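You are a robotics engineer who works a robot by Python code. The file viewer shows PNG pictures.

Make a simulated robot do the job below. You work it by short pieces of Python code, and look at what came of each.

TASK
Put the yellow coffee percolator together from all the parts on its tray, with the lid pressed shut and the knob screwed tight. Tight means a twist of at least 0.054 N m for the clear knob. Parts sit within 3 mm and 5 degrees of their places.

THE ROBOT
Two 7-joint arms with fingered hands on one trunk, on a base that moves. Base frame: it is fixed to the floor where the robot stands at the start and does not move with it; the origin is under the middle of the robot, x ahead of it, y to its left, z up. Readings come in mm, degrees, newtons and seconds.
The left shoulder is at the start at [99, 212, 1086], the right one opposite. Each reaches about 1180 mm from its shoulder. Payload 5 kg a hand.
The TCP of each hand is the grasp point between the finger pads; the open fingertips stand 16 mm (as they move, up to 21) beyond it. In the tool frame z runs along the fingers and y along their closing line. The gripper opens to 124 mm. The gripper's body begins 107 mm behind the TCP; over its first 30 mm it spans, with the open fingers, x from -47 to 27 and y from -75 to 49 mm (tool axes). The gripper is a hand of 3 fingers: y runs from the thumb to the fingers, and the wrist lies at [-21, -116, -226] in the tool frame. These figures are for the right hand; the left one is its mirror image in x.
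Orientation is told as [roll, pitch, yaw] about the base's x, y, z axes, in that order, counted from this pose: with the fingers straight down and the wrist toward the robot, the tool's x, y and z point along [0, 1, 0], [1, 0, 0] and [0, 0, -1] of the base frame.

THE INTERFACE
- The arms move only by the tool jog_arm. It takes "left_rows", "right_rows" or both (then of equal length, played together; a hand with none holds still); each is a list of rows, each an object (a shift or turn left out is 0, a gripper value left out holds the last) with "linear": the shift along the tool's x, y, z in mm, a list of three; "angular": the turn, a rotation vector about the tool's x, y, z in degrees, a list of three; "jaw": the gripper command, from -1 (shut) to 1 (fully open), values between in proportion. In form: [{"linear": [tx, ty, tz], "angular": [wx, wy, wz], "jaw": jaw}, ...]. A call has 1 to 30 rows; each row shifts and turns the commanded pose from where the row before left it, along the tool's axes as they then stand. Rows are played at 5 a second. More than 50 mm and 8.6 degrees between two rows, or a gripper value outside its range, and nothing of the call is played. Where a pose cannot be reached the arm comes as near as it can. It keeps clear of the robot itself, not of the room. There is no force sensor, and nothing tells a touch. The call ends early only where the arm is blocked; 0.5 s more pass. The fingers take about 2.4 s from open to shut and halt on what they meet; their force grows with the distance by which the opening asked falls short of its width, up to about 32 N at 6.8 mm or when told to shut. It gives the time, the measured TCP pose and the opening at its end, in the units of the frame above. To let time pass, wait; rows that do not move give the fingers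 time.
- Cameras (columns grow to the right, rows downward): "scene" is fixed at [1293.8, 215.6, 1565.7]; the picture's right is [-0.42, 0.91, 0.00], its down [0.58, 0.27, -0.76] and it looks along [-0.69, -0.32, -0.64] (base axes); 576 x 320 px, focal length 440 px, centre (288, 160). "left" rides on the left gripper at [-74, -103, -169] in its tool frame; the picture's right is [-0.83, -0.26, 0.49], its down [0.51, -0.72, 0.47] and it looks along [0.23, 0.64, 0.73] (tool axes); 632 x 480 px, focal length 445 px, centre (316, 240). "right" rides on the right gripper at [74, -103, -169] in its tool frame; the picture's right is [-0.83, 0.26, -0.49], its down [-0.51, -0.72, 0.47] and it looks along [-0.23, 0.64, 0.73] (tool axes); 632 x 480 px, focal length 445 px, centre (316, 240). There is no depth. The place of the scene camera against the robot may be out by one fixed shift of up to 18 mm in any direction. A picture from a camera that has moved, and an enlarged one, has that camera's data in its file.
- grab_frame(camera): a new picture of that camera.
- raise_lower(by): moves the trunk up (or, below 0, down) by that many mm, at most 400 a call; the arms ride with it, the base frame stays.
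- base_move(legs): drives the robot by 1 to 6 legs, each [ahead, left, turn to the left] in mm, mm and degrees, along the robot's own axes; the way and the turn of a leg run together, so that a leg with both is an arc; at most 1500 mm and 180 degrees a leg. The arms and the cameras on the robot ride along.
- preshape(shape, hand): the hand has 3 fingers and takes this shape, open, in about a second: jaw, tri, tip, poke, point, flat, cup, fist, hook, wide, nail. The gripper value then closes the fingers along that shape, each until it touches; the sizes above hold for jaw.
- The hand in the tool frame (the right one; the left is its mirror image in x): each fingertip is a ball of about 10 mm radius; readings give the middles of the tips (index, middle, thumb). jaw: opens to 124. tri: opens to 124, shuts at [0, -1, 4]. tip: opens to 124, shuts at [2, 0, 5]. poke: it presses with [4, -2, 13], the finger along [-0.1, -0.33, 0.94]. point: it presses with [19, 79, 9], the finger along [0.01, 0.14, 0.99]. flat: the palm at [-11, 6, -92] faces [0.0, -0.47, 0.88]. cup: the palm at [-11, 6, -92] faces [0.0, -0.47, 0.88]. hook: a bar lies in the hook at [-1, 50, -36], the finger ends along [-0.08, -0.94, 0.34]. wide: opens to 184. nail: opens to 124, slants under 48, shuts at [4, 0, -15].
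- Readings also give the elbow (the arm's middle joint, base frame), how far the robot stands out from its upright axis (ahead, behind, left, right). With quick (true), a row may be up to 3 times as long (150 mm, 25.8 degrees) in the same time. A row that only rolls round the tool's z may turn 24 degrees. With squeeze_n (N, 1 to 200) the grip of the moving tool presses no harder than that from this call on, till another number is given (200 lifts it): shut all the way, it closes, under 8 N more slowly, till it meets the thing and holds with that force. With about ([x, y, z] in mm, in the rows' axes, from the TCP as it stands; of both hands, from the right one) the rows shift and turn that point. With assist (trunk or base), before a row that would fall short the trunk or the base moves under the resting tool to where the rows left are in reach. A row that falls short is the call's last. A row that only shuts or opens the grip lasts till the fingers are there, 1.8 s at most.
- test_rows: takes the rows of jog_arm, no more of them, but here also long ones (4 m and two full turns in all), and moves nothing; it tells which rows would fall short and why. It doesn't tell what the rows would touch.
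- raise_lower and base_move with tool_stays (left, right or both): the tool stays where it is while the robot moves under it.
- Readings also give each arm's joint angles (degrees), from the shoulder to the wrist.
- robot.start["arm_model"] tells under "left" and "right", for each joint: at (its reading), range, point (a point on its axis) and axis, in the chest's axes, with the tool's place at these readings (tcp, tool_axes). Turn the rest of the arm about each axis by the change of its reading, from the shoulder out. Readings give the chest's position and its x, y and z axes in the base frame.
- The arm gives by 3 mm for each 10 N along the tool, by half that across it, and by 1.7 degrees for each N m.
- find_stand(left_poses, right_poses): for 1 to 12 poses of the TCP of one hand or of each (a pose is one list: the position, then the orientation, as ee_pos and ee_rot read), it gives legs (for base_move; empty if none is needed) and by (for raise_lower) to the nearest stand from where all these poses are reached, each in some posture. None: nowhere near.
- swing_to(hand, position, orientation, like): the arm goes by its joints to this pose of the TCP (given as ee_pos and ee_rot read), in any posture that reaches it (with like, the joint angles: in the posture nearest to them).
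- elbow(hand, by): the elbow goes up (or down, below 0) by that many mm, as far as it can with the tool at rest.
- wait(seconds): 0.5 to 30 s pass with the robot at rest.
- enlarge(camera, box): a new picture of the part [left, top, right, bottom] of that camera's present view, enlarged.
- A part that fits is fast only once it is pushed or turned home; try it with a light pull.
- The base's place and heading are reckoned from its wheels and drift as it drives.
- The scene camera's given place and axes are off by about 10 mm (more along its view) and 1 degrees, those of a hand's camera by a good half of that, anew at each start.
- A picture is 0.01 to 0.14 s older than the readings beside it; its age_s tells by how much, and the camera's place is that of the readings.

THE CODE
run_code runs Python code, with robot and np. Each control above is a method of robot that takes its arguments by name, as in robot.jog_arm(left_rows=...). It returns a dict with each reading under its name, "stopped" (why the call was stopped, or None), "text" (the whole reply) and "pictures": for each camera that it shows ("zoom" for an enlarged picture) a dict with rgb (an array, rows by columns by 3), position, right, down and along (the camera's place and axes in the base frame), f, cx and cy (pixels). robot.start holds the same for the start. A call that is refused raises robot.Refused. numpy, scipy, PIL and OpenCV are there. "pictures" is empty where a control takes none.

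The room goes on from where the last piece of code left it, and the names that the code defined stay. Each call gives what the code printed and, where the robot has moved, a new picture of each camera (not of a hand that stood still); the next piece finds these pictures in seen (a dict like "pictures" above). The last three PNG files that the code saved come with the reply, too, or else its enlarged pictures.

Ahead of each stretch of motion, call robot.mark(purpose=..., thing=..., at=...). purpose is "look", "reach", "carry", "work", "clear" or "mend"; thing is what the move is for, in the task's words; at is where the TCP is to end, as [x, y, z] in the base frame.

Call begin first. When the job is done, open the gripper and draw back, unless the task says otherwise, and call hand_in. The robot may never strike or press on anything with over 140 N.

Request:
begin()

```text
The code runs in /workdir/runs/start0.
t: 0.0
left_ee_pos: [741.1, 254.3, 1183.7]
left_ee_rot: [0.1, -0.1, 0.0]
left_finger_gap: 123.6
left_shape: jaw
left_fingertips: [[-8.6, 70.8, 4.3], [16.2, 70.7, 4.6], [-0.2, -71.5, 2.2]]
left_joint angles: [119.9, 42.4, -36.7, 104.4, 62.9, -115.2, 41.1]
left_elbow: [469.1, 518.4, 1077.0]
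right_ee_pos: [586.3, -369.7, 1134.1]
right_ee_rot: [0.0, 0.0, 0.0]
right_finger_gap: 123.6
right_shape: jaw
right_fingertips: [[8.8, 70.9, 3.8], [-15.9, 71.8, 5.2], [-0.5, -71.9, 1.6]]
right_joint angles: [103.9, 66.6, -20.7, 124.2, -100.6, 110.8, -137.5]
right_elbow: [297.5, -645.6, 1043.6]
trunk travel left (down, up): [-275.0, 288.0]
robot x, y, heading: [1.4, -3.3, 0.0]
stands out: [837.0, 297.0, 616.0, 741.0]
chest position: [82.6, 0.1, 1097.7]
chest axes: [[0.8074, 0.0, -0.59], [0.0, 1.0, 0.0], [0.59, 0.0, 0.8074]]
at 0 s; pictures: scene, right, left
```

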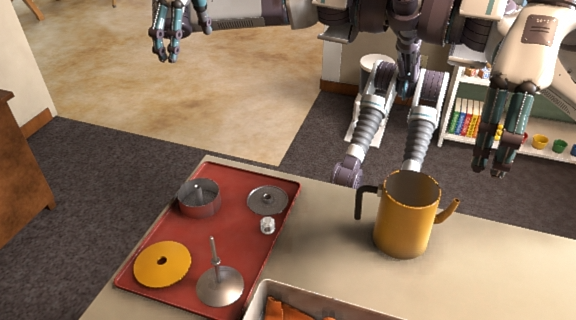

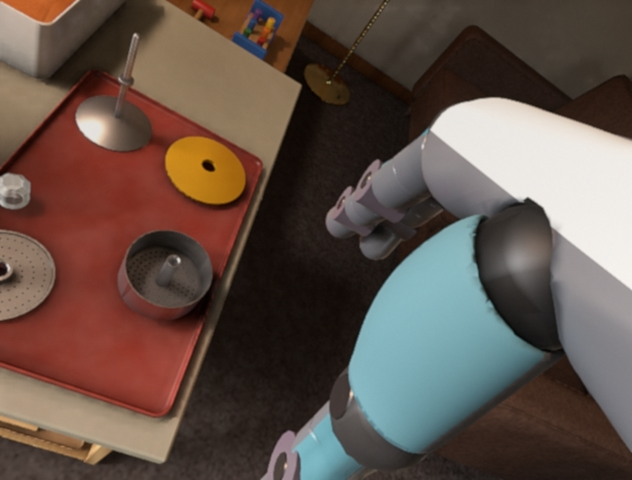

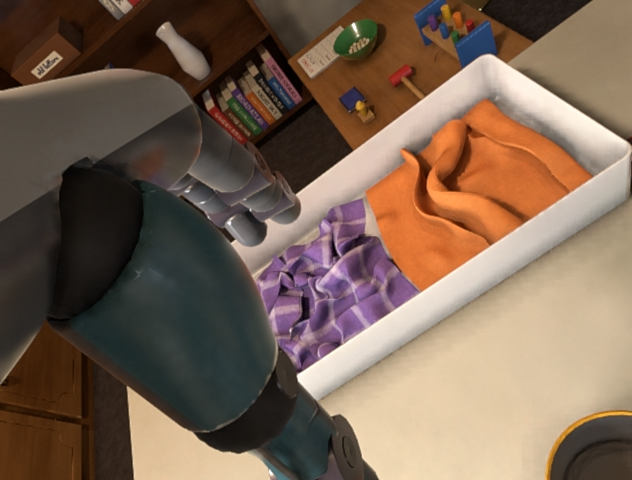

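```python
import numpy as np, json
from PIL import Image
S=robot.start
print(S.keys())
for k,p in S['pictures'].items():
    print(k,{a:(np.round(b,4).tolist() if a!='rgb' else b.shape) for a,b in p.items()})
print(S['arm_model'])
z1=robot.enlarge(camera='scene',box=[110,150,310,320])
z2=robot.enlarge(camera='scene',box=[340,150,480,270])
z3=robot.enlarge(camera='right',box=[0,20,280,340])
for z in (z1,z2,z3):
    print(z['text']); print({a:(np.round(b,4).tolist() if a!='rgb' else b.shape) for a,b in z['pictures']['zoom'].items()})
```

```text
dict_keys(['stopped', 'text', 't', 'left_ee_pos', 'left_ee_rot', 'left_finger_gap', 'left_shape', 'left_fingertips', 'left_joint angles', 'left_elbow', 'right_ee_pos', 'right_ee_rot', 'right_finger_gap', 'right_shape', 'right_fingertips', 'right_joint angles', 'right_elbow', 'trunk travel left (down, up)', 'robot x, y, heading', 'stands out', 'chest position', 'chest axes', 'pictures', 'arm_model'])
scene {'position': [1293.8, 215.6, 1565.7], 'right': [-0.4243, 0.9055, 0.0], 'down': [0.5836, 0.2735, -0.7646], 'along': [-0.6923, -0.3244, -0.6445], 'f': 439.6, 'cx': 288.0, 'cy': 160.0, 'age_s': 0.13, 'rgb': (320, 576, 3)}
right {'position': [483.9, -296.4, 1302.5], 'right': [0.2611, -0.8296, 0.4935], 'down': [-0.7221, -0.5071, -0.4706], 'along': [0.6407, -0.2335, -0.7314], 'f': 445.1, 'cx': 316.0, 'cy': 240.0, 'age_s': 0.046, 'rgb': (480, 632, 3)}
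left {'position': [637.4, 180.3, 1352.7], 'right': [-0.2617, -0.8297, -0.4931], 'down': [-0.722, 0.5073, -0.4706], 'along': [0.6405, 0.2328, -0.7317], 'f': 445.1, 'cx': 316.0, 'cy': 240.0, 'age_s': 0.032, 'rgb': (480, 632, 3)}
{'left': {'at': [119.94, 42.38, -36.66, 104.38, 62.86, -115.17, 41.12], 'range': [[-66.0, 170.0], [-23.0, 147.0], [-147.0, 147.0], [2.0, 144.0], [-164.0, 164.0], [-115.0, 115.0], [-172.0, 172.0]], 'point': [[20.0, 127.9, 0.0], [20.0, 211.7, 0.0], [111.9, 308.5, 52.9], [324.4, 518.3, 208.6], [316.6, 453.8, 339.1], [253.8, 275.2, 572.2], [306.5, 275.2, 556.2]], 'axis': [[0.0, -1.0, 0.0], [-0.4991, 0.0, 0.8665], [-0.6402, -0.674, -0.3687], [0.7665, -0.5926, -0.2475], [0.2091, 0.5947, -0.7763], [-0.1908, -0.7538, -0.6288], [-0.957, 0.0002, 0.2901]], 'slides': [False, False, False, False, False, False, False], 'tcp': [480.3, 253.8, 458.4], 'tool_axes': [[0.0, 1.0, -0.0006], [0.8076, 0.0004, 0.5897], [0.5897, -0.0005, -0.8076]]}, 'right': {'at': [103.88, 66.61, -20.72, 124.15, -100.57, 110.85, -137.51], 'range': [[-66.0, 170.0], [-23.0, 147.0], [-147.0, 147.0], [2.0, 144.0], [-164.0, 164.0], [-115.0, 115.0], [-172.0, 172.0]], 'point': [[20.0, -128.0, 0.0], [20.0, -211.7, 0.0], [75.3, -343.5, 13.7], [207.7, -645.8, 80.9], [201.0, -581.0, 211.4], [158.6, -391.3, 440.3], [211.3, -391.4, 424.4]], 'axis': [[0.0, -1.0, 0.0], [0.2398, 0.0, -0.9708], [0.3854, -0.9178, 0.0952], [-0.9182, -0.3713, 0.1376], [-0.1411, 0.6315, 0.7624], [-0.1953, 0.7372, -0.6468], [0.9572, -0.0003, -0.2894]], 'slides': [False, False, False, False, False, False, False], 'tcp': [385.2, -370.1, 326.7], 'tool_axes': [[0.0002, 1.0, -0.0003], [0.8072, 0.0001, 0.5903], [0.5903, -0.0004, -0.8072]]}}
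1.88 times; it has an f, cx and cy of its own
{'position': [1293.8, 215.6, 1565.7], 'right': [-0.4243, 0.9055, 0.0], 'down': [0.5836, 0.2735, -0.7646], 'along': [-0.6923, -0.3244, -0.6445], 'f': 827.5, 'cx': 434.8, 'cy': 18.8, 'age_s': 0.13, 'rgb': (320, 576, 3)}
2.67 times; it has an f, cx and cy of its own
{'position': [1293.8, 215.6, 1565.7], 'right': [-0.4243, 0.9055, 0.0], 'down': [0.5836, 0.2735, -0.7646], 'along': [-0.6923, -0.3244, -0.6445], 'f': 1172.3, 'cx': -37.3, 'cy': 26.7, 'age_s': 0.13, 'rgb': (320, 576, 3)}
1.50 times; it has an f, cx and cy of its own
{'position': [483.9, -296.4, 1302.5], 'right': [0.2611, -0.8296, 0.4935], 'down': [-0.7221, -0.5071, -0.4706], 'along': [0.6407, -0.2335, -0.7314], 'f': 667.6, 'cx': 474.0, 'cy': 330.0, 'age_s': 0.046, 'rgb': (480, 632, 3)}
at 0 s; pictures: 002_zoom.png, 003_zoom.png, 004_zoom.png
```

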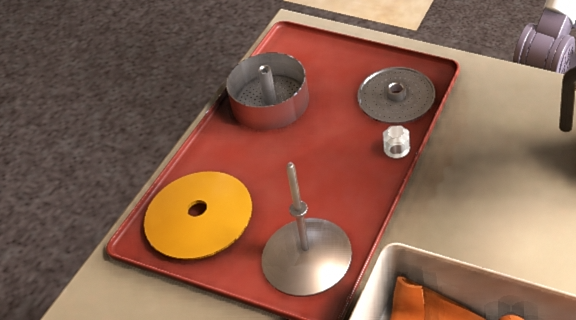

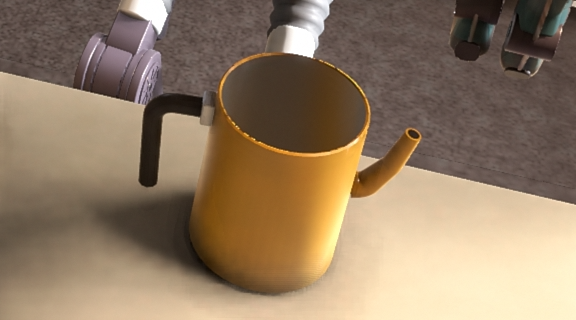

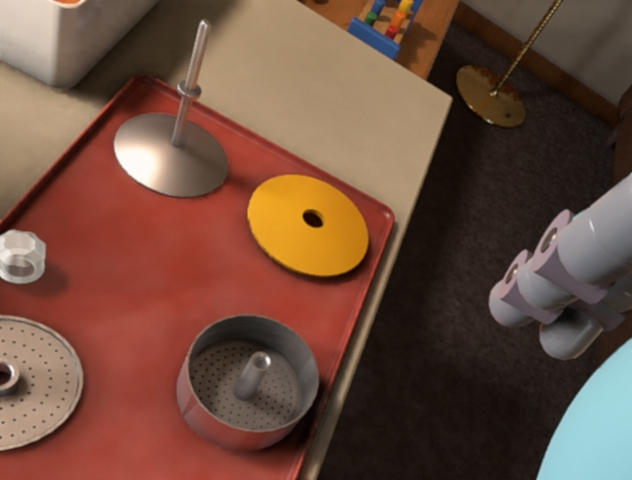

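```python
Z={}
def zoom(name,cam,box):
    z=robot.enlarge(camera=cam,box=box)['pictures']['zoom']; Z[name]=z; return z
def save(name,p): Image.fromarray(np.asarray(p['rgb']).astype(np.uint8)).save(name+'.png')
zoom('s_stem','scene',[170,230,270,310]);zoom('s_lid','scene',[115,235,211,295]);zoom('s_bas','scene',[155,170,251,224]);
zoom('s_spr','scene',[220,180,316,240]);zoom('s_pot','scene',[340,160,480,265]);
zoom('r_stem','right',[50,25,190,160]);zoom('r_lid','right',[150,125,260,215]);zoom('r_bas','right',[110,220,230,330]);zoom('r_knob','right',[0,160,106,240]);zoom('r_spr','right',[0,220,140,330]);zoom('l_pot','left',[520,395,632,480])
def montage(names,fn,cols=2):
    ims=[Image.fromarray(np.asarray(Z[n]['rgb']).astype(np.uint8)) for n in names]
    w=max(i.width for i in ims);h=max(i.height for i in ims)
    M=Image.new('RGB',(w*cols,h*((len(ims)+cols-1)//cols)))
    for k,i in enumerate(ims): M.paste(i,((k%cols)*w,(k//cols)*h))
    M.save(fn)
montage(['s_stem','s_lid','s_bas','s_spr'],'m1.png')
montage(['r_stem','r_lid','r_bas','r_knob'],'m2.png')
montage(['r_spr','l_pot','s_pot'],'m3.png')
```

```text
at 0 s; pictures: m1.png, m2.png, m3.png
```

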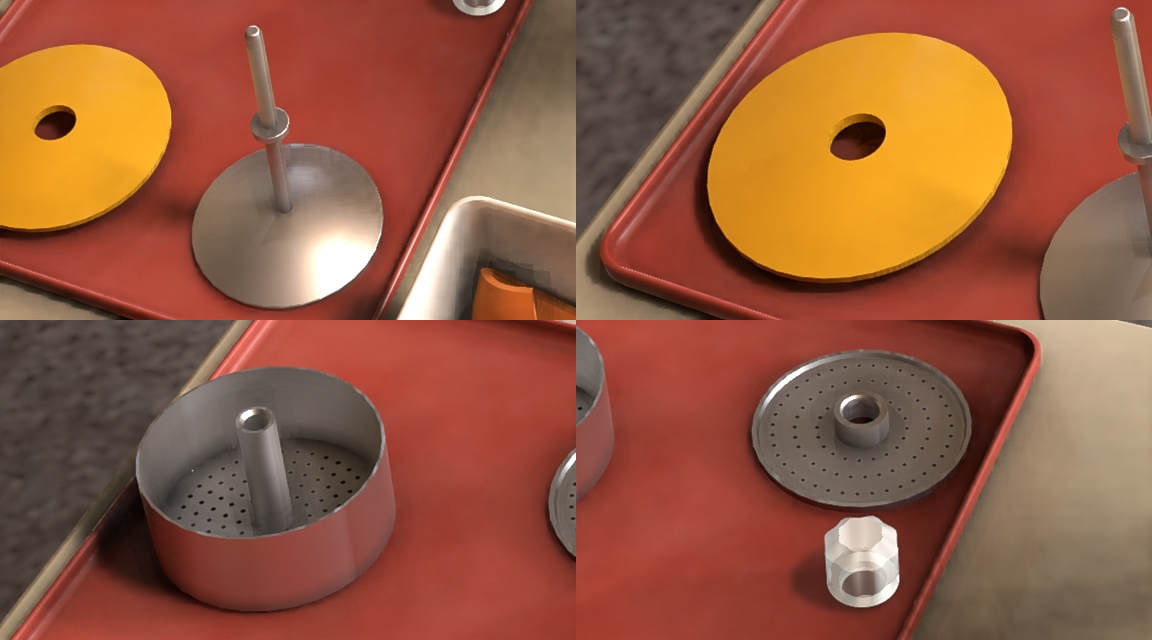

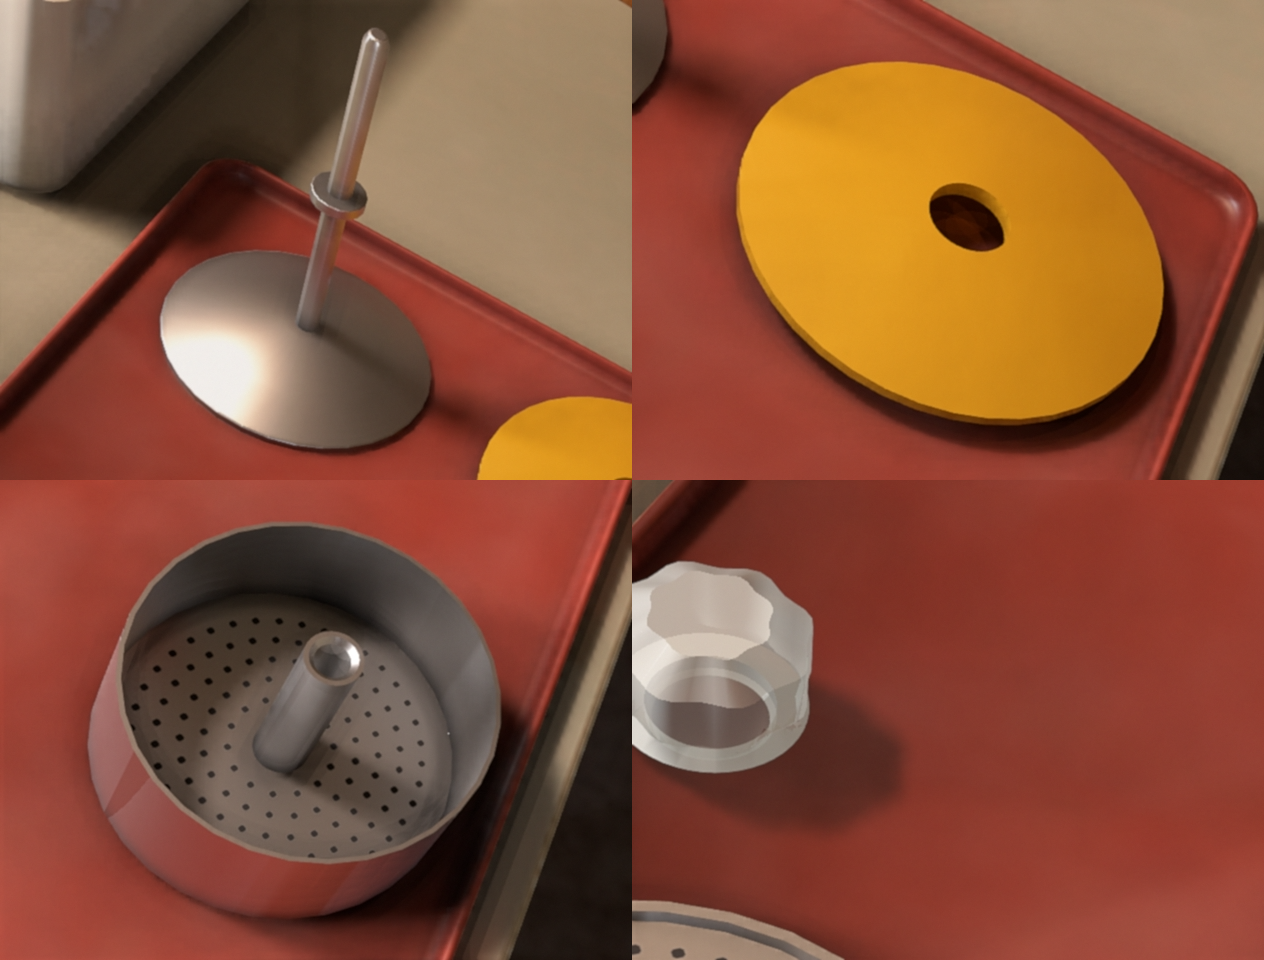

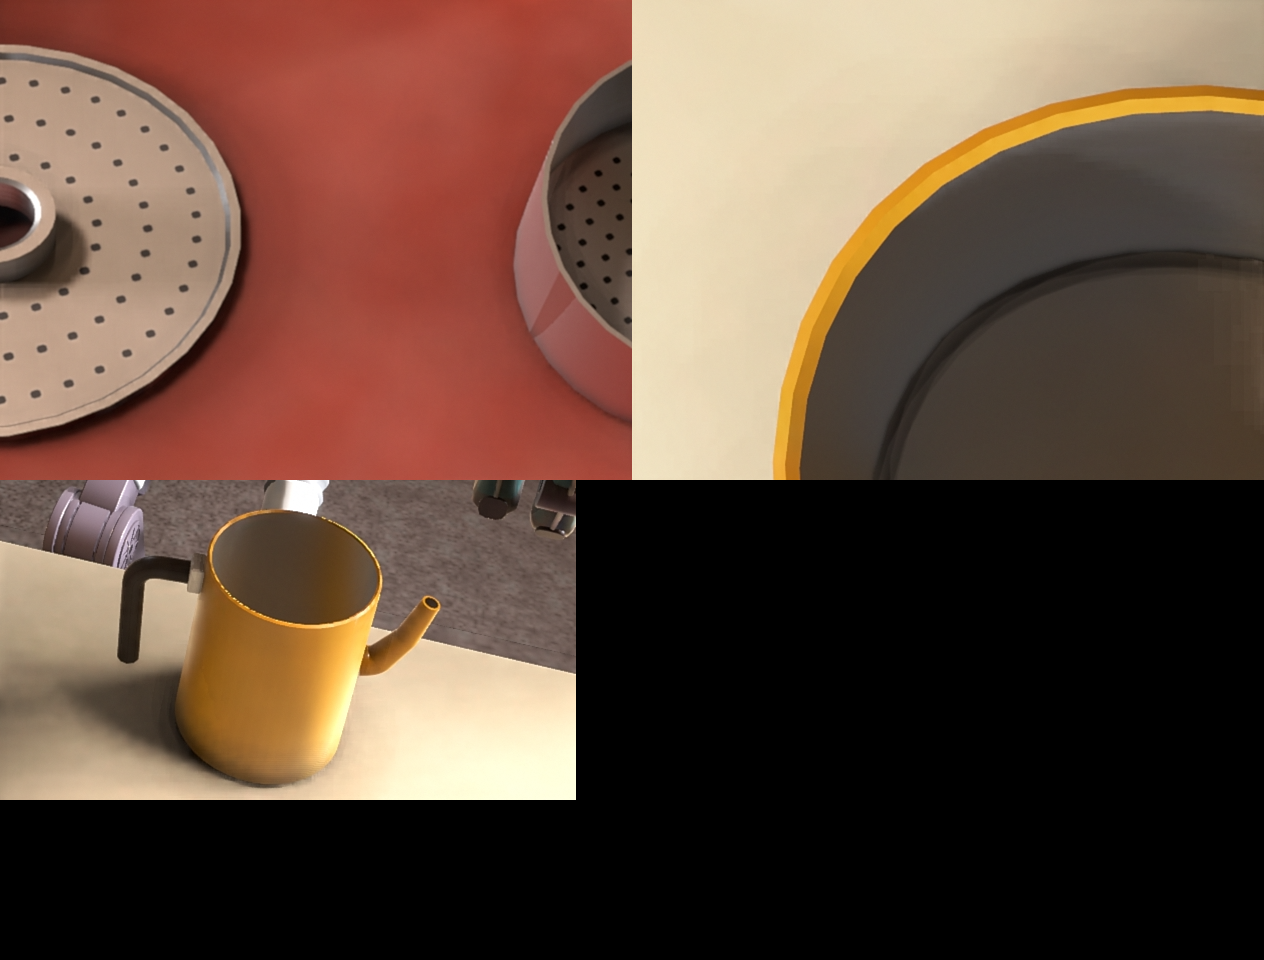

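```python
from scipy.spatial.transform import Rotation as Rot
from scipy.optimize import least_squares
import cv2
np.set_printoptions(precision=2,suppress=True,linewidth=150)
def cam(p): return np.array(p['position'],float),np.array([p['right'],p['down'],p['along']],float)
def ray(p,uv):
    o,R=cam(p); d=R.T@np.array([(uv[0]-p['cx'])/p['f'],(uv[1]-p['cy'])/p['f'],1]); return o,d/np.linalg.norm(d)
def proj(p,X):
    o,R=cam(p); c=(np.asarray(X,float)-o)@R.T
    return np.stack([p['cx']+p['f']*c[...,0]/c[...,2],p['cy']+p['f']*c[...,1]/c[...,2]],-1)
def tri(*obs):
    A=np.zeros((3,3));b=np.zeros(3);rs=[ray(p,uv) for p,uv in obs]
    for o,d in rs: M=np.eye(3)-np.outer(d,d);A+=M;b+=M@o
    X=np.linalg.solve(A,b); return X,[round(float(np.linalg.norm(np.cross(X-o,d))),1) for o,d in rs]
def onz(p,uv,z):
    o,d=ray(p,uv); return o+d*(z-o[2])/d[2]
for n,a,b in [('stem top',('s_stem',(253,31)),('r_stem',(374,36))),('collar',('s_stem',(270,122)),('r_stem',(340,193))),('stem base',('s_stem',(284,208)),('r_stem',(309,324))),
 ('lid hole',('s_lid',(282,136)),('r_lid',(335,217))),('bask tube',('s_bas',(255,98)),('r_bas',(335,178))),('knob top',('s_spr',(284,214)),('r_knob',(79,133))),('spr hub',('s_spr',(285,88)),('r_spr',(-5,207)))]:
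    print(n,tri((Z[a[0]],a[1]),(Z[b[0]],b[1])))
```

```text
stem top (array([ 895.94, -129.4 ,  959.16]), [7.6, 7.6])
collar (array([ 896.6 , -129.45,  894.44]), [8.7, 8.7])
stem base (array([ 898.23, -129.01,  828.16]), [9.0, 9.0])
lid hole (array([ 904.21, -259.08,  832.18]), [7.2, 7.2])
bask tube (array([ 725.68, -286.8 ,  874.72]), [7.4, 7.4])
knob top (array([ 731.12, -108.54,  847.43]), [9.6, 9.6])
spr hub (array([ 652.5 , -149.46,  831.48]), [10.1, 10.1])
at 0 s; pictures: none, as the robot has not moved
```

```python
R0=np.array([[0,1,0],[1,0,0],[0,0,-1.]]).T
def Rm(rpy): return Rot.from_euler('xyz',rpy,degrees=True).as_matrix()@R0
def pose(r,h): return np.array(r[h+'_ee_pos'],float),Rm(r[h+'_ee_rot'])
def tips(r,h):
    p,R=pose(r,h); return p+np.array(r[h+'_fingertips'])@R.T
for h in ('left','right'):
    print(h,tips(S,h)); print(proj(S['pictures'][h],tips(S,h))); print(proj(S['pictures']['scene'],tips(S,h)))
    p,R=pose(S,h);o,C=cam(S['pictures'][h]); print(R.T@(o-p), np.round(C@R,4).tolist())
def ov(p,pts=(),balls=(),lines=(),scale=1):
    im=np.ascontiguousarray(np.asarray(p['rgb']).astype(np.uint8)).copy()
    if scale!=1: im=cv2.resize(im,None,fx=scale,fy=scale,interpolation=cv2.INTER_CUBIC)
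    f=lambda u:tuple(int(round(x*16)) for x in (np.asarray(u)*scale-0.5))
    for X in pts: cv2.circle(im,f(proj(p,X)),32,(0,255,0),-1,cv2.LINE_AA,4)
    for X,r in balls:
        o,R=cam(p); d=(X-o)@R[2]; cv2.circle(im,f(proj(p,X)),int(16*scale*r*p['f']/d),(0,255,255),1,cv2.LINE_AA,4)
    for L in lines:
        U=proj(p,L)
        for u in U: cv2.circle(im,f(u),14,(0,255,0),-1,cv2.LINE_AA,4)
    return im
def mont(ims,fn,cols=2):
    w=max(i.shape[1] for i in ims);h=max(i.shape[0] for i in ims)
    M=np.zeros((h*((len(ims)+cols-1)//cols),w*cols,3),np.uint8)
    for k,i in enumerate(ims): M[(k//cols)*h:(k//cols)*h+i.shape[0],(k%cols)*w:(k%cols)*w+i.shape[1]]=i
    Image.fromarray(M).save(fn)
zoom('s_rh','scene',[130,0,250,70]);zoom('s_lh','scene',[450,110,570,185]);zoom('r_f','right',[310,150,440,270]);zoom('l_f','left',[200,150,330,270])
mont([ov(Z['s_rh'],balls=[(t,10) for t in tips(S,'right')]),ov(Z['s_lh'],balls=[(t,10) for t in tips(S,'left')]),ov(Z['r_f'],balls=[(t,10) for t in tips(S,'right')]),ov(Z['l_f'],balls=[(t,10) for t in tips(S,'left')])],'m1.png')
```

```text
left [[ 811.91  245.71 1179.51]
 [ 811.81  270.51 1179.25]
 [ 669.6   254.1  1181.37]]
[[290.5  220.16]
 [256.06 242.51]
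 [356.42 498.64]]
[[465.86 177.1 ]
 [485.83 182.73]
 [485.43 120.54]]
[ -73.7  -103.4  -169.31] [[-0.8306, -0.2626, 0.4912], [0.5065, -0.7228, 0.4702], [0.2315, 0.6392, 0.7332]]
right [[ 657.2 -360.9 1130.3]
 [ 658.1 -385.6 1128.9]
 [ 514.4 -370.2 1132.5]]
[[340.33 219.88]
 [374.02 241.96]
 [275.37 503.57]]
[[166.09  65.01]
 [156.28  63.39]
 [200.96  36.31]]
[  73.3 -102.4 -168.4] [[-0.8296, 0.2611, -0.4935], [-0.5071, -0.7221, 0.4706], [-0.2335, 0.6407, 0.7314]]
at 0 s; pictures: m1.png
```

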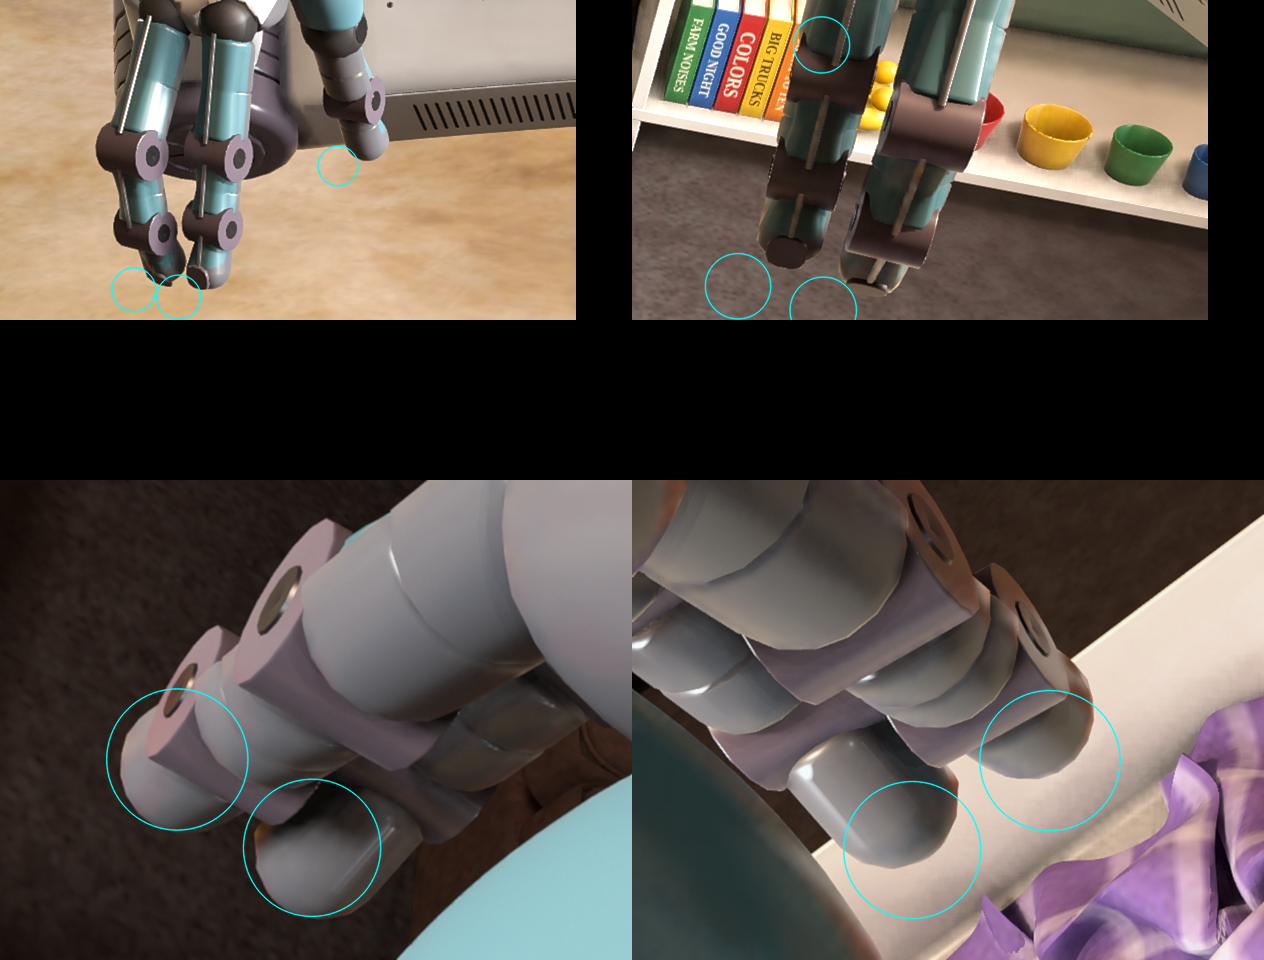

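```python
from scipy.ndimage import map_coordinates, gaussian_filter
def ell_pts(E,n=120):
    (cx,cy),(a,b),t=E;t=np.radians(t);s=np.linspace(0,2*np.pi,n,endpoint=False)
    M=np.array([[np.cos(t),-np.sin(t)],[np.sin(t),np.cos(t)]])
    P=np.c_[a/2*np.cos(s),b/2*np.sin(s)]@M.T+[cx,cy];N=np.c_[b*np.cos(s),a*np.sin(s)]@M.T
    return P,N/np.linalg.norm(N,axis=1)[:,None]
def snap(p,P,N,w,sig=1.0,sign=0,chan=None):
    im=np.asarray(p['rgb']).astype(float)
    if chan is not None: im=(im@np.array(chan,float))[...,None]
    im=gaussian_filter(im,(sig,sig,0)); H,W=im.shape[:2]
    t=np.arange(-w,w+.01,.25);Q=P[:,None]+N[:,None]*t[None,:,None]
    def at(Q): return np.stack([map_coordinates(im[...,c],[Q[...,1]-.5,Q[...,0]-.5],order=1,mode='nearest') for c in range(im.shape[2])],-1)
    G=at(Q+N[:,None]*.75)-at(Q-N[:,None]*.75)
    g=np.linalg.norm(G,axis=-1) if sign==0 else sign*G.sum(-1)
    k=g.argmax(1);U=P+N*t[k][:,None];s=g.max(1)
    ok=(U[:,0]>3)&(U[:,0]<W-3)&(U[:,1]>3)&(U[:,1]<H-3)&(k>0)&(k<len(t)-1)&(s>3)
    return U,ok
def edist(E,U):
    P,N=ell_pts(E,720);d=np.linalg.norm(U[:,None]-P[None],axis=2);k=d.argmin(1);return ((U-P[k])*N[k]).sum(1)
def edges(p,seeds,w=5,keep=None,tol=1.2,**kw):
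    E=cv2.fitEllipse(np.array(seeds,np.float32))
    for it,ww in enumerate((w,w*.7,max(2.5,w*.5))):
        P,N=ell_pts(E);U,ok=snap(p,P,N,ww,**kw)
        if keep is not None: ok&=keep(U)
        U=U[ok];V=U
        for th in (4,2.5,1.5,1):
            E=cv2.fitEllipse(V.astype(np.float32));V=U[np.abs(edist(E,U))<th*tol]
    return V,E
def drawU(p,Us):
    im=np.ascontiguousarray(np.asarray(p['rgb']).astype(np.uint8)).copy()
    for U in Us:
        for u in U: cv2.circle(im,tuple(int(round(x*16)) for x in (u-.5)),16,(0,255,0),-1,cv2.LINE_AA,4)
    return im
EO={}
def eo(pic,name,seeds,**kw):
    V,E=edges(Z[pic],seeds,**kw);EO[(pic,name)]=V;print(pic,name,len(V),np.round(E[0],1),np.round(E[1],1))
eo('s_stem','stembase',[(192,232),(215,175),(300,144),(360,166),(383,213),(355,278),(275,306),(215,284)])
eo('r_stem','stembase',[(160,320),(185,270),(260,250),(380,290),(431,372),(400,430),(325,447),(215,405)])
eo('s_lid','lid',[(132,178),(180,85),(318,33),(405,65),(436,132),(380,232),(245,281),(165,252)],chan=(0,1,0))
eo('r_lid','lid',[(105,205),(140,105),(258,62),(440,125),(531,280),(490,380),(380,423),(200,362)],chan=(0,1,0))
eo('s_lid','lidhole',[(253,145),(265,123),(292,113),(309,130),(298,152),(270,160)],chan=(0,1,0),w=3)
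eo('r_lid','lidhole',[(298,205),(308,186),(335,184),(365,200),(374,228),(350,251),(315,238)],chan=(0,1,0),w=3)
eo('s_bas','basrim',[(137,148),(175,80),(280,46),(360,73),(386,120),(340,190),(230,219),(160,196)],w=3)
eo('r_bas','basrim',[(121,175),(165,90),(290,43),(440,100),(500,220),(460,325),(330,382),(170,315)],w=3)
eo('s_spr','spr',[(176,108),(205,55),(285,29),(365,55),(395,105),(365,162),(285,188),(205,162)],w=4)
eo('s_pot','potrim',[(209,75),(228,43),(275,29),(345,52),(382,103),(360,138),(315,148),(240,123)],w=3)
mont([drawU(Z[k],[v for (a,b),v in EO.items() if a==k]) for k in ('s_stem','r_stem','s_lid','r_lid','s_bas','r_bas','s_spr','s_pot')],'m1.png',cols=3)
```

```text
s_stem stembase 119 [287.7 225.6] [160.6 194.7]
r_stem stembase 114 [295.3 349.4] [184.9 280. ]
s_lid lid 100 [284.5 156.5] [234.7 315.1]
r_lid lid 109 [317.5 243.5] [331.4 451.7]
s_lid lidhole 103 [280.9 136.9] [44.  59.6]
r_lid lidhole 95 [336.4 217.1] [60.7 83.9]
s_bas basrim 100 [258.6 132.4] [167.2 249.5]
r_bas basrim 94 [311.3 214.2] [333.7 384.4]
s_spr spr 95 [286.3 108.9] [155.5 219.7]
s_pot potrim 113 [294.6  87.2] [110.1 172.9]
at 0 s; pictures: m1.png
```

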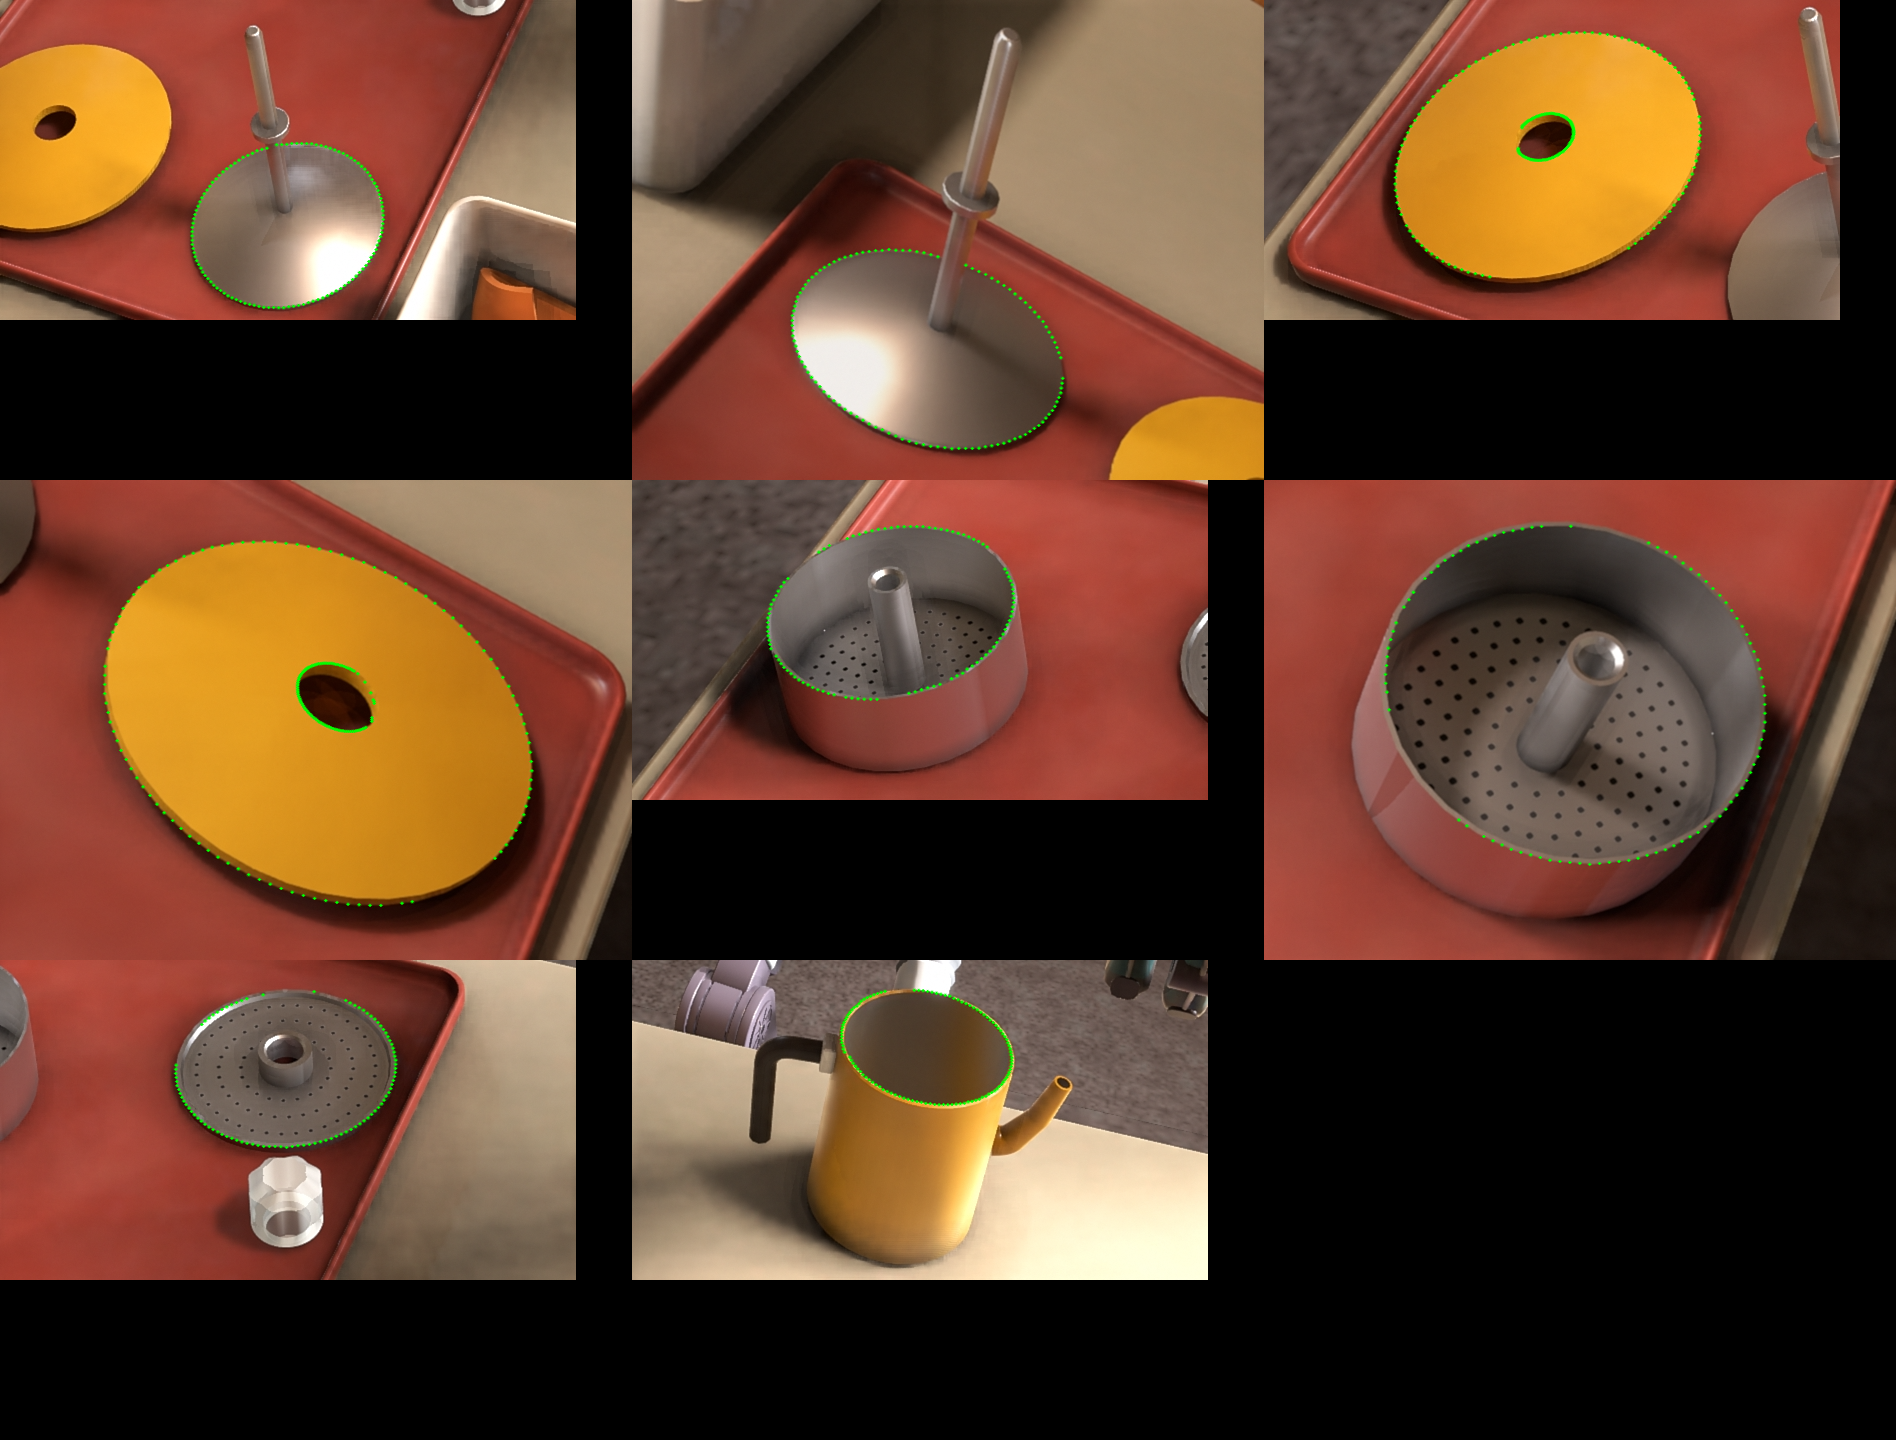

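```python
eo('l_pot','potrimO',[(141,470),(150,375),(200,258),(295,162),(425,103),(575,85),(630,90)],w=6,keep=lambda U:(U[:,0]<630)&(U[:,1]<478)&(U[:,0]/632+U[:,1]/480<1.25),chan=(0,0,1))
CAMOF=lambda n:{'s':'scene','r':'right','l':'left'}[n[0]]
CORR={c:np.zeros(6) for c in ('scene','right','left')}
def corr(p,c):
    o,R=cam(p);u,_,vt=np.linalg.svd(R);R=u@vt
    R2=Rot.from_rotvec(np.radians(c[3:])).as_matrix()@R
    q=dict(p);q['position']=o+R.T@c[:3];q['right'],q['down'],q['along']=R2;return q
def C(n): return corr(Z[n],CORR[CAMOF(n)])
# model parameters
PAR=dict(stem_x=897,stem_y=-129,lid_x=904,lid_y=-259,bas_x=725,bas_y=-287,knob_x=731,knob_y=-108,spr_x=652,spr_y=-149,pot_x=660,pot_y=200,
 stembase_z=812,stembase_r=48,lid_z=820,lid_r=60,lidhole_z=832,lidhole_r=11,basrim_z=865,basrim_r=50,spr_z=815,spr_r=50,potrim_z=975,potrim_r=58,potrimO_r=60,
 stemtop_z=959,collar_z=894,stemfoot_z=828,tube_z=875,knobtop_z=847,hub_z=831)
CIRC={'stembase':('stem','stembase_z','stembase_r'),'lid':('lid','lid_z','lid_r'),'lidhole':('lid','lidhole_z','lidhole_r'),'basrim':('bas','basrim_z','basrim_r'),'spr':('spr','spr_z','spr_r'),'potrim':('pot','potrim_z','potrim_r'),'potrimO':('pot','potrim_z','potrimO_r')}
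PO=[('s_stem',(253,31),'stem','stemtop_z'),('r_stem',(374,36),'stem','stemtop_z'),('s_stem',(270,122),'stem','collar_z'),('r_stem',(340,193),'stem','collar_z'),('s_stem',(284,208),'stem','stemfoot_z'),('r_stem',(309,324),'stem','stemfoot_z'),
('s_bas',(255,98),'bas','tube_z'),('r_bas',(335,178),'bas','tube_z'),('s_spr',(284,214),'knob','knobtop_z'),('r_knob',(79,133),'knob','knobtop_z'),('s_spr',(285,88),'spr','hub_z')]
tr,tl=tips(S,'right'),tips(S,'left')
FO=[('s_rh',(209,268),tr[0],1.5),('s_rh',(163,262),tr[1],1.5),('s_rh',(367,141),tr[2],1.5),('s_lh',(159,234),tl[0],1.5),('s_lh',(242,262),tl[1],1.5),
('r_f',(182,288),tr[0],1),('r_f',(318,378),tr[1],1),('l_f',(399,236),tl[0],1),('l_f',(264,326),tl[1],1)]
eo('r_spr','spr',[(5,44),(100,64),(190,124),(241,220),(220,315),(130,400),(10,436)],w=5,keep=lambda U:U[:,0]<260)
def rays(p,U):
    o,R=cam(p);U=np.atleast_2d(U);D=np.c_[(U[:,0]-p['cx'])/p['f'],(U[:,1]-p['cy'])/p['f'],np.ones(len(U))]@R;return o,D/np.linalg.norm(D,axis=1)[:,None]
def circres(p,U,c,r):
    o,D=rays(p,U);t=(c[2]-o[2])/D[:,2];X=o+D*t[:,None]-c;rho=np.linalg.norm(X[:,:2],axis=1);n=X[:,:2]/rho[:,None]
    k=(D[:,:2]*n).sum(1)/D[:,2];return (rho-r)/np.sqrt(1+k*k)
def ptres(p,uv,X):
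    o,R=cam(p);d=(X-o)@R[2];return (proj(p,X)-uv)*d/p['f']
EXTRA=[lambda P:(P['potrimO_r']-P['potrim_r']-2.5)/1.0]
def solve(verbose=True):
    keys=list(PAR);pics=sorted({a for a,b in EO}|{o[0] for o in PO}|{o[0] for o in FO})
    x0=np.r_[[PAR[k] for k in keys],CORR['scene'],CORR['right'],CORR['left'],np.zeros(6*len(GRP(pics)))]
    gs=GRP(pics)
    def f(x,det=False):
        P=dict(zip(keys,x));n=len(keys);cc=dict(scene=x[n:n+6],right=x[n+6:n+12],left=x[n+12:n+18]);gx=x[n+18:].reshape(-1,6)
        Q={}
        for a in pics:
            g=gkey(a);Q[a]=corr(Z[a],cc[CAMOF(a)]+(gx[gs.index(g)] if g in gs else 0))
        r=[];lab=[]
        for (a,b),U in EO.items():
            ob,z,rr=CIRC[b];e=circres(Q[a],U,np.array([P[ob+'_x'],P[ob+'_y'],P[z]]),P[rr]);r.append(e/0.4*np.sqrt(8/len(U)));lab.append((a,b,round(float(np.sqrt((e**2).mean())),2)))
        for a,uv,ob,z in PO:
            e=ptres(Q[a],uv,np.array([P[ob+'_x'],P[ob+'_y'],P[z]]));r.append(e/0.6);lab.append((a,z,e.round(1).tolist()))
        for a,uv,X,s in FO:
            e=ptres(Q[a],uv,X);r.append(e/s);lab.append((a,'tip',e.round(1).tolist()))
        r+= [cc['scene']/[12,12,15,.8,.8,.8],cc['right']/[4,4,5,.5,.5,.5],cc['left']/[4,4,5,.5,.5,.5],(gx/[.4,.4,.4,.06,.06,.06]).ravel(),np.array([e(P) for e in EXTRA])]
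        return lab if det else np.concatenate(r)
    s=least_squares(f,x0);n=len(keys);sd=np.sqrt(np.diag(np.linalg.pinv(s.jac.T@s.jac)))
    PAR.update(zip(keys,s.x))
    for i,c in enumerate(('scene','right','left')):
        CORR[c]=s.x[n+6*i:n+6*i+6];print(c,CORR[c],'+-',sd[n+6*i:n+6*i+6])
    print('; '.join(f'{k} {v:.1f}±{d:.1f}' for k,v,d in zip(keys,s.x,sd)));print('cost',s.cost)
    if verbose: print(f(s.x,True))
def gkey(a): return None if a[0]=='s' else (a[0],)+tuple(np.round(Z[a]['position'],1))
def GRP(pics): return sorted({gkey(a) for a in pics if a[0]!='s'})
solve()
mont([drawU(Z[k],[v for (a,b),v in EO.items() if a==k]) for k in ('l_pot','r_spr')],'m1.png')
```

```text
l_pot potrimO 27 [742.3 650. ] [ 968.3 1333.9]
r_spr spr 56 [-25.1 241.6] [393.4 533.5]
scene [-12.73  13.19   2.41   0.04   0.15  -0.27] +- [3.53 2.03 2.45 0.14 0.21 0.13]
right [ 0.79 -2.83 -0.02  0.36  0.31  0.1 ] +- [1.1  1.27 1.42 0.23 0.17 0.2 ]
left [ 1.85  4.73  0.66  0.33 -0.1  -0.1 ] +- [2.09 2.05 4.06 0.44 0.42 0.32]
stem_x 907.9±1.4; stem_y -131.4±1.1; lid_x 915.7±1.2; lid_y -263.3±1.3; bas_x 735.6±1.0; bas_y -292.1±0.9; knob_x 739.9±1.4; knob_y -111.3±0.9; spr_x 659.1±1.3; spr_y -152.9±0.8; pot_x 639.1±3.3; pot_y 160.0±1.0; stembase_z 805.7±1.7; stembase_r 46.9±0.2; lid_z 812.5±1.7; lid_r 57.5±0.2; lidhole_z 821.6±1.6; lidhole_r 10.7±0.1; basrim_z 845.3±1.4; basrim_r 47.4±0.2; spr_z 807.5±1.5; spr_r 48.8±0.2; potrim_z 955.6±3.3; potrim_r 53.2±0.4; potrimO_r 55.5±1.0; stemtop_z 951.3±1.3; collar_z 885.7±1.5; stemfoot_z 818.6±1.8; tube_z 862.0±1.5; knobtop_z 837.0±1.5; hub_z 818.9±1.7
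cost 27.427152579343407
[('s_stem', 'stembase', 0.16), ('r_stem', 'stembase', 0.18), ('s_lid', 'lid', 0.39), ('r_lid', 'lid', 0.29), ('s_lid', 'lidhole', 0.16), ('r_lid', 'lidhole', 0.22), ('s_bas', 'basrim', 0.3), ('r_bas', 'basrim', 0.17), ('s_spr', 'spr', 0.37), ('s_pot', 'potrim', 0.36), ('l_pot', 'potrimO', 0.06), ('r_spr', 'spr', 0.11), ('s_stem', 'stemtop_z', [0.0, -0.2]), ('r_stem', 'stemtop_z', [0.5, 0.3]), ('s_stem', 'collar_z', [-0.1, 0.2]), ('r_stem', 'collar_z', [-0.5, -0.3]), ('s_stem', 'stemfoot_z', [0.5, -0.5]), ('r_stem', 'stemfoot_z', [-0.9, 0.1]), ('s_bas', 'tube_z', [-0.5, 0.1]), ('r_bas', 'tube_z', [0.5, 0.3]), ('s_spr', 'knobtop_z', [0.2, -0.0]), ('r_knob', 'knobtop_z', [0.1, 0.0]), ('s_spr', 'hub_z', [0.1, -0.0]), ('s_rh', 'tip', [-0.0, 0.1]), ('s_rh', 'tip', [0.4, -0.3]), ('s_rh', 'tip', [-0.8, -1.0]), ('s_lh', 'tip', [-0.5, 1.3]), ('s_lh', 'tip', [0.5, -0.2]), ('r_f', 'tip', [-0.0, 0.1]), ('r_f', 'tip', [-0.2, -0.2]), ('l_f', 'tip', [0.3, 0.1]), ('l_f', 'tip', [-0.1, 0.2])]
at 0 s; pictures: m1.png
```

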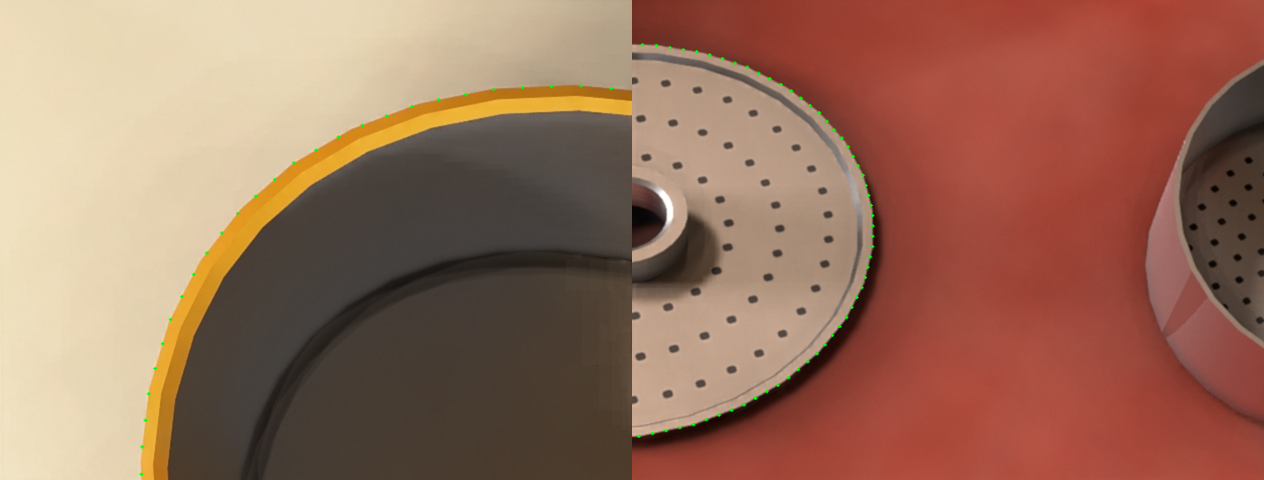

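```python
zoom('s_pot2','scene',[345,165,441,225]);zoom('s_pot3','scene',[385,185,481,260]);zoom('s_knob','scene',[245,205,293,241])
Z['s_0']=S['pictures']['scene'];Z['r_0']=S['pictures']['right'];Z['l_0']=S['pictures']['left']
pc=np.array([PAR['pot_x'],PAR['pot_y'],0])
def inplane(p,uv,az):
    o,d=ray(p,uv);n=np.array([-np.sin(az),np.cos(az),0]);X=o+d*((pc-o)@n)/(d@n);return np.array([(X-pc)@[np.cos(az),np.sin(az),0],X[2]])
for az in (80,90,100,110,120,130):
    print(az,[inplane(C('s_pot'),uv,np.radians(az)).round(0).tolist() for uv in [(430,124),(364,181),(380,184),(128,178),(133,100),(150,88),(188,92)]])
print('tray corners',[onz(C('r_0'),uv,815).round(0) for uv in [(93,70),(263,160),(165,417)]],[onz(C('s_0'),uv,815).round(0) for uv in [(205,159),(302,181),(112,287)]])
print('table',[onz(C('r_0'),uv,800).round(0) for uv in [(301,85),(166,463),(0,412)]],[onz(C('s_0'),uv,800).round(0) for uv in [(206,156),(575,238),(80,319)]])
print('bin',tri((C('l_0'),(630,145)),(C('s_0'),(264,280))),[onz(C('l_0'),uv,890).round(0) for uv in [(630,145),(490,55),(300,378)]])
mont([Z[k]['rgb'] for k in ('s_pot2','s_pot3','s_knob')],'m1.png')
```

```text
80 [[85.0, 969.0], [59.0, 901.0], [69.0, 904.0], [-103.0, 802.0], [-108.0, 881.0], [-96.0, 900.0], [-69.0, 911.0]]
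90 [[85.0, 956.0], [58.0, 891.0], [68.0, 892.0], [-98.0, 822.0], [-102.0, 900.0], [-92.0, 916.0], [-66.0, 922.0]]
100 [[87.0, 942.0], [59.0, 881.0], [69.0, 881.0], [-96.0, 840.0], [-100.0, 917.0], [-90.0, 931.0], [-65.0, 933.0]]
110 [[92.0, 927.0], [62.0, 870.0], [73.0, 868.0], [-96.0, 858.0], [-100.0, 934.0], [-91.0, 945.0], [-66.0, 944.0]]
120 [[101.0, 910.0], [68.0, 857.0], [80.0, 853.0], [-100.0, 877.0], [-104.0, 951.0], [-94.0, 961.0], [-69.0, 955.0]]
130 [[116.0, 888.0], [77.0, 842.0], [91.0, 834.0], [-108.0, 898.0], [-112.0, 971.0], [-102.0, 978.0], [-75.0, 968.0]]
tray corners [array([959., -66., 815.]), array([ 990., -325.,  815.]), array([ 601., -364.,  815.])] [array([ 601., -367.,  815.]), array([ 572., -102.,  815.]), array([1004., -316.,  815.])]
table [array([1235., -319.,  800.]), array([ 567., -387.,  800.]), array([ 552., -231.,  800.])] [array([ 575., -383.,  800.]), array([475., 507., 800.]), array([1077., -333.,  800.])]
bin (array([912.62, -28.62, 895.17]), [1.7, 1.7]) [array([916., -33., 890.]), array([1155.,   -7.,  890.]), array([858., 406., 890.])]
at 0 s; pictures: m1.png
```

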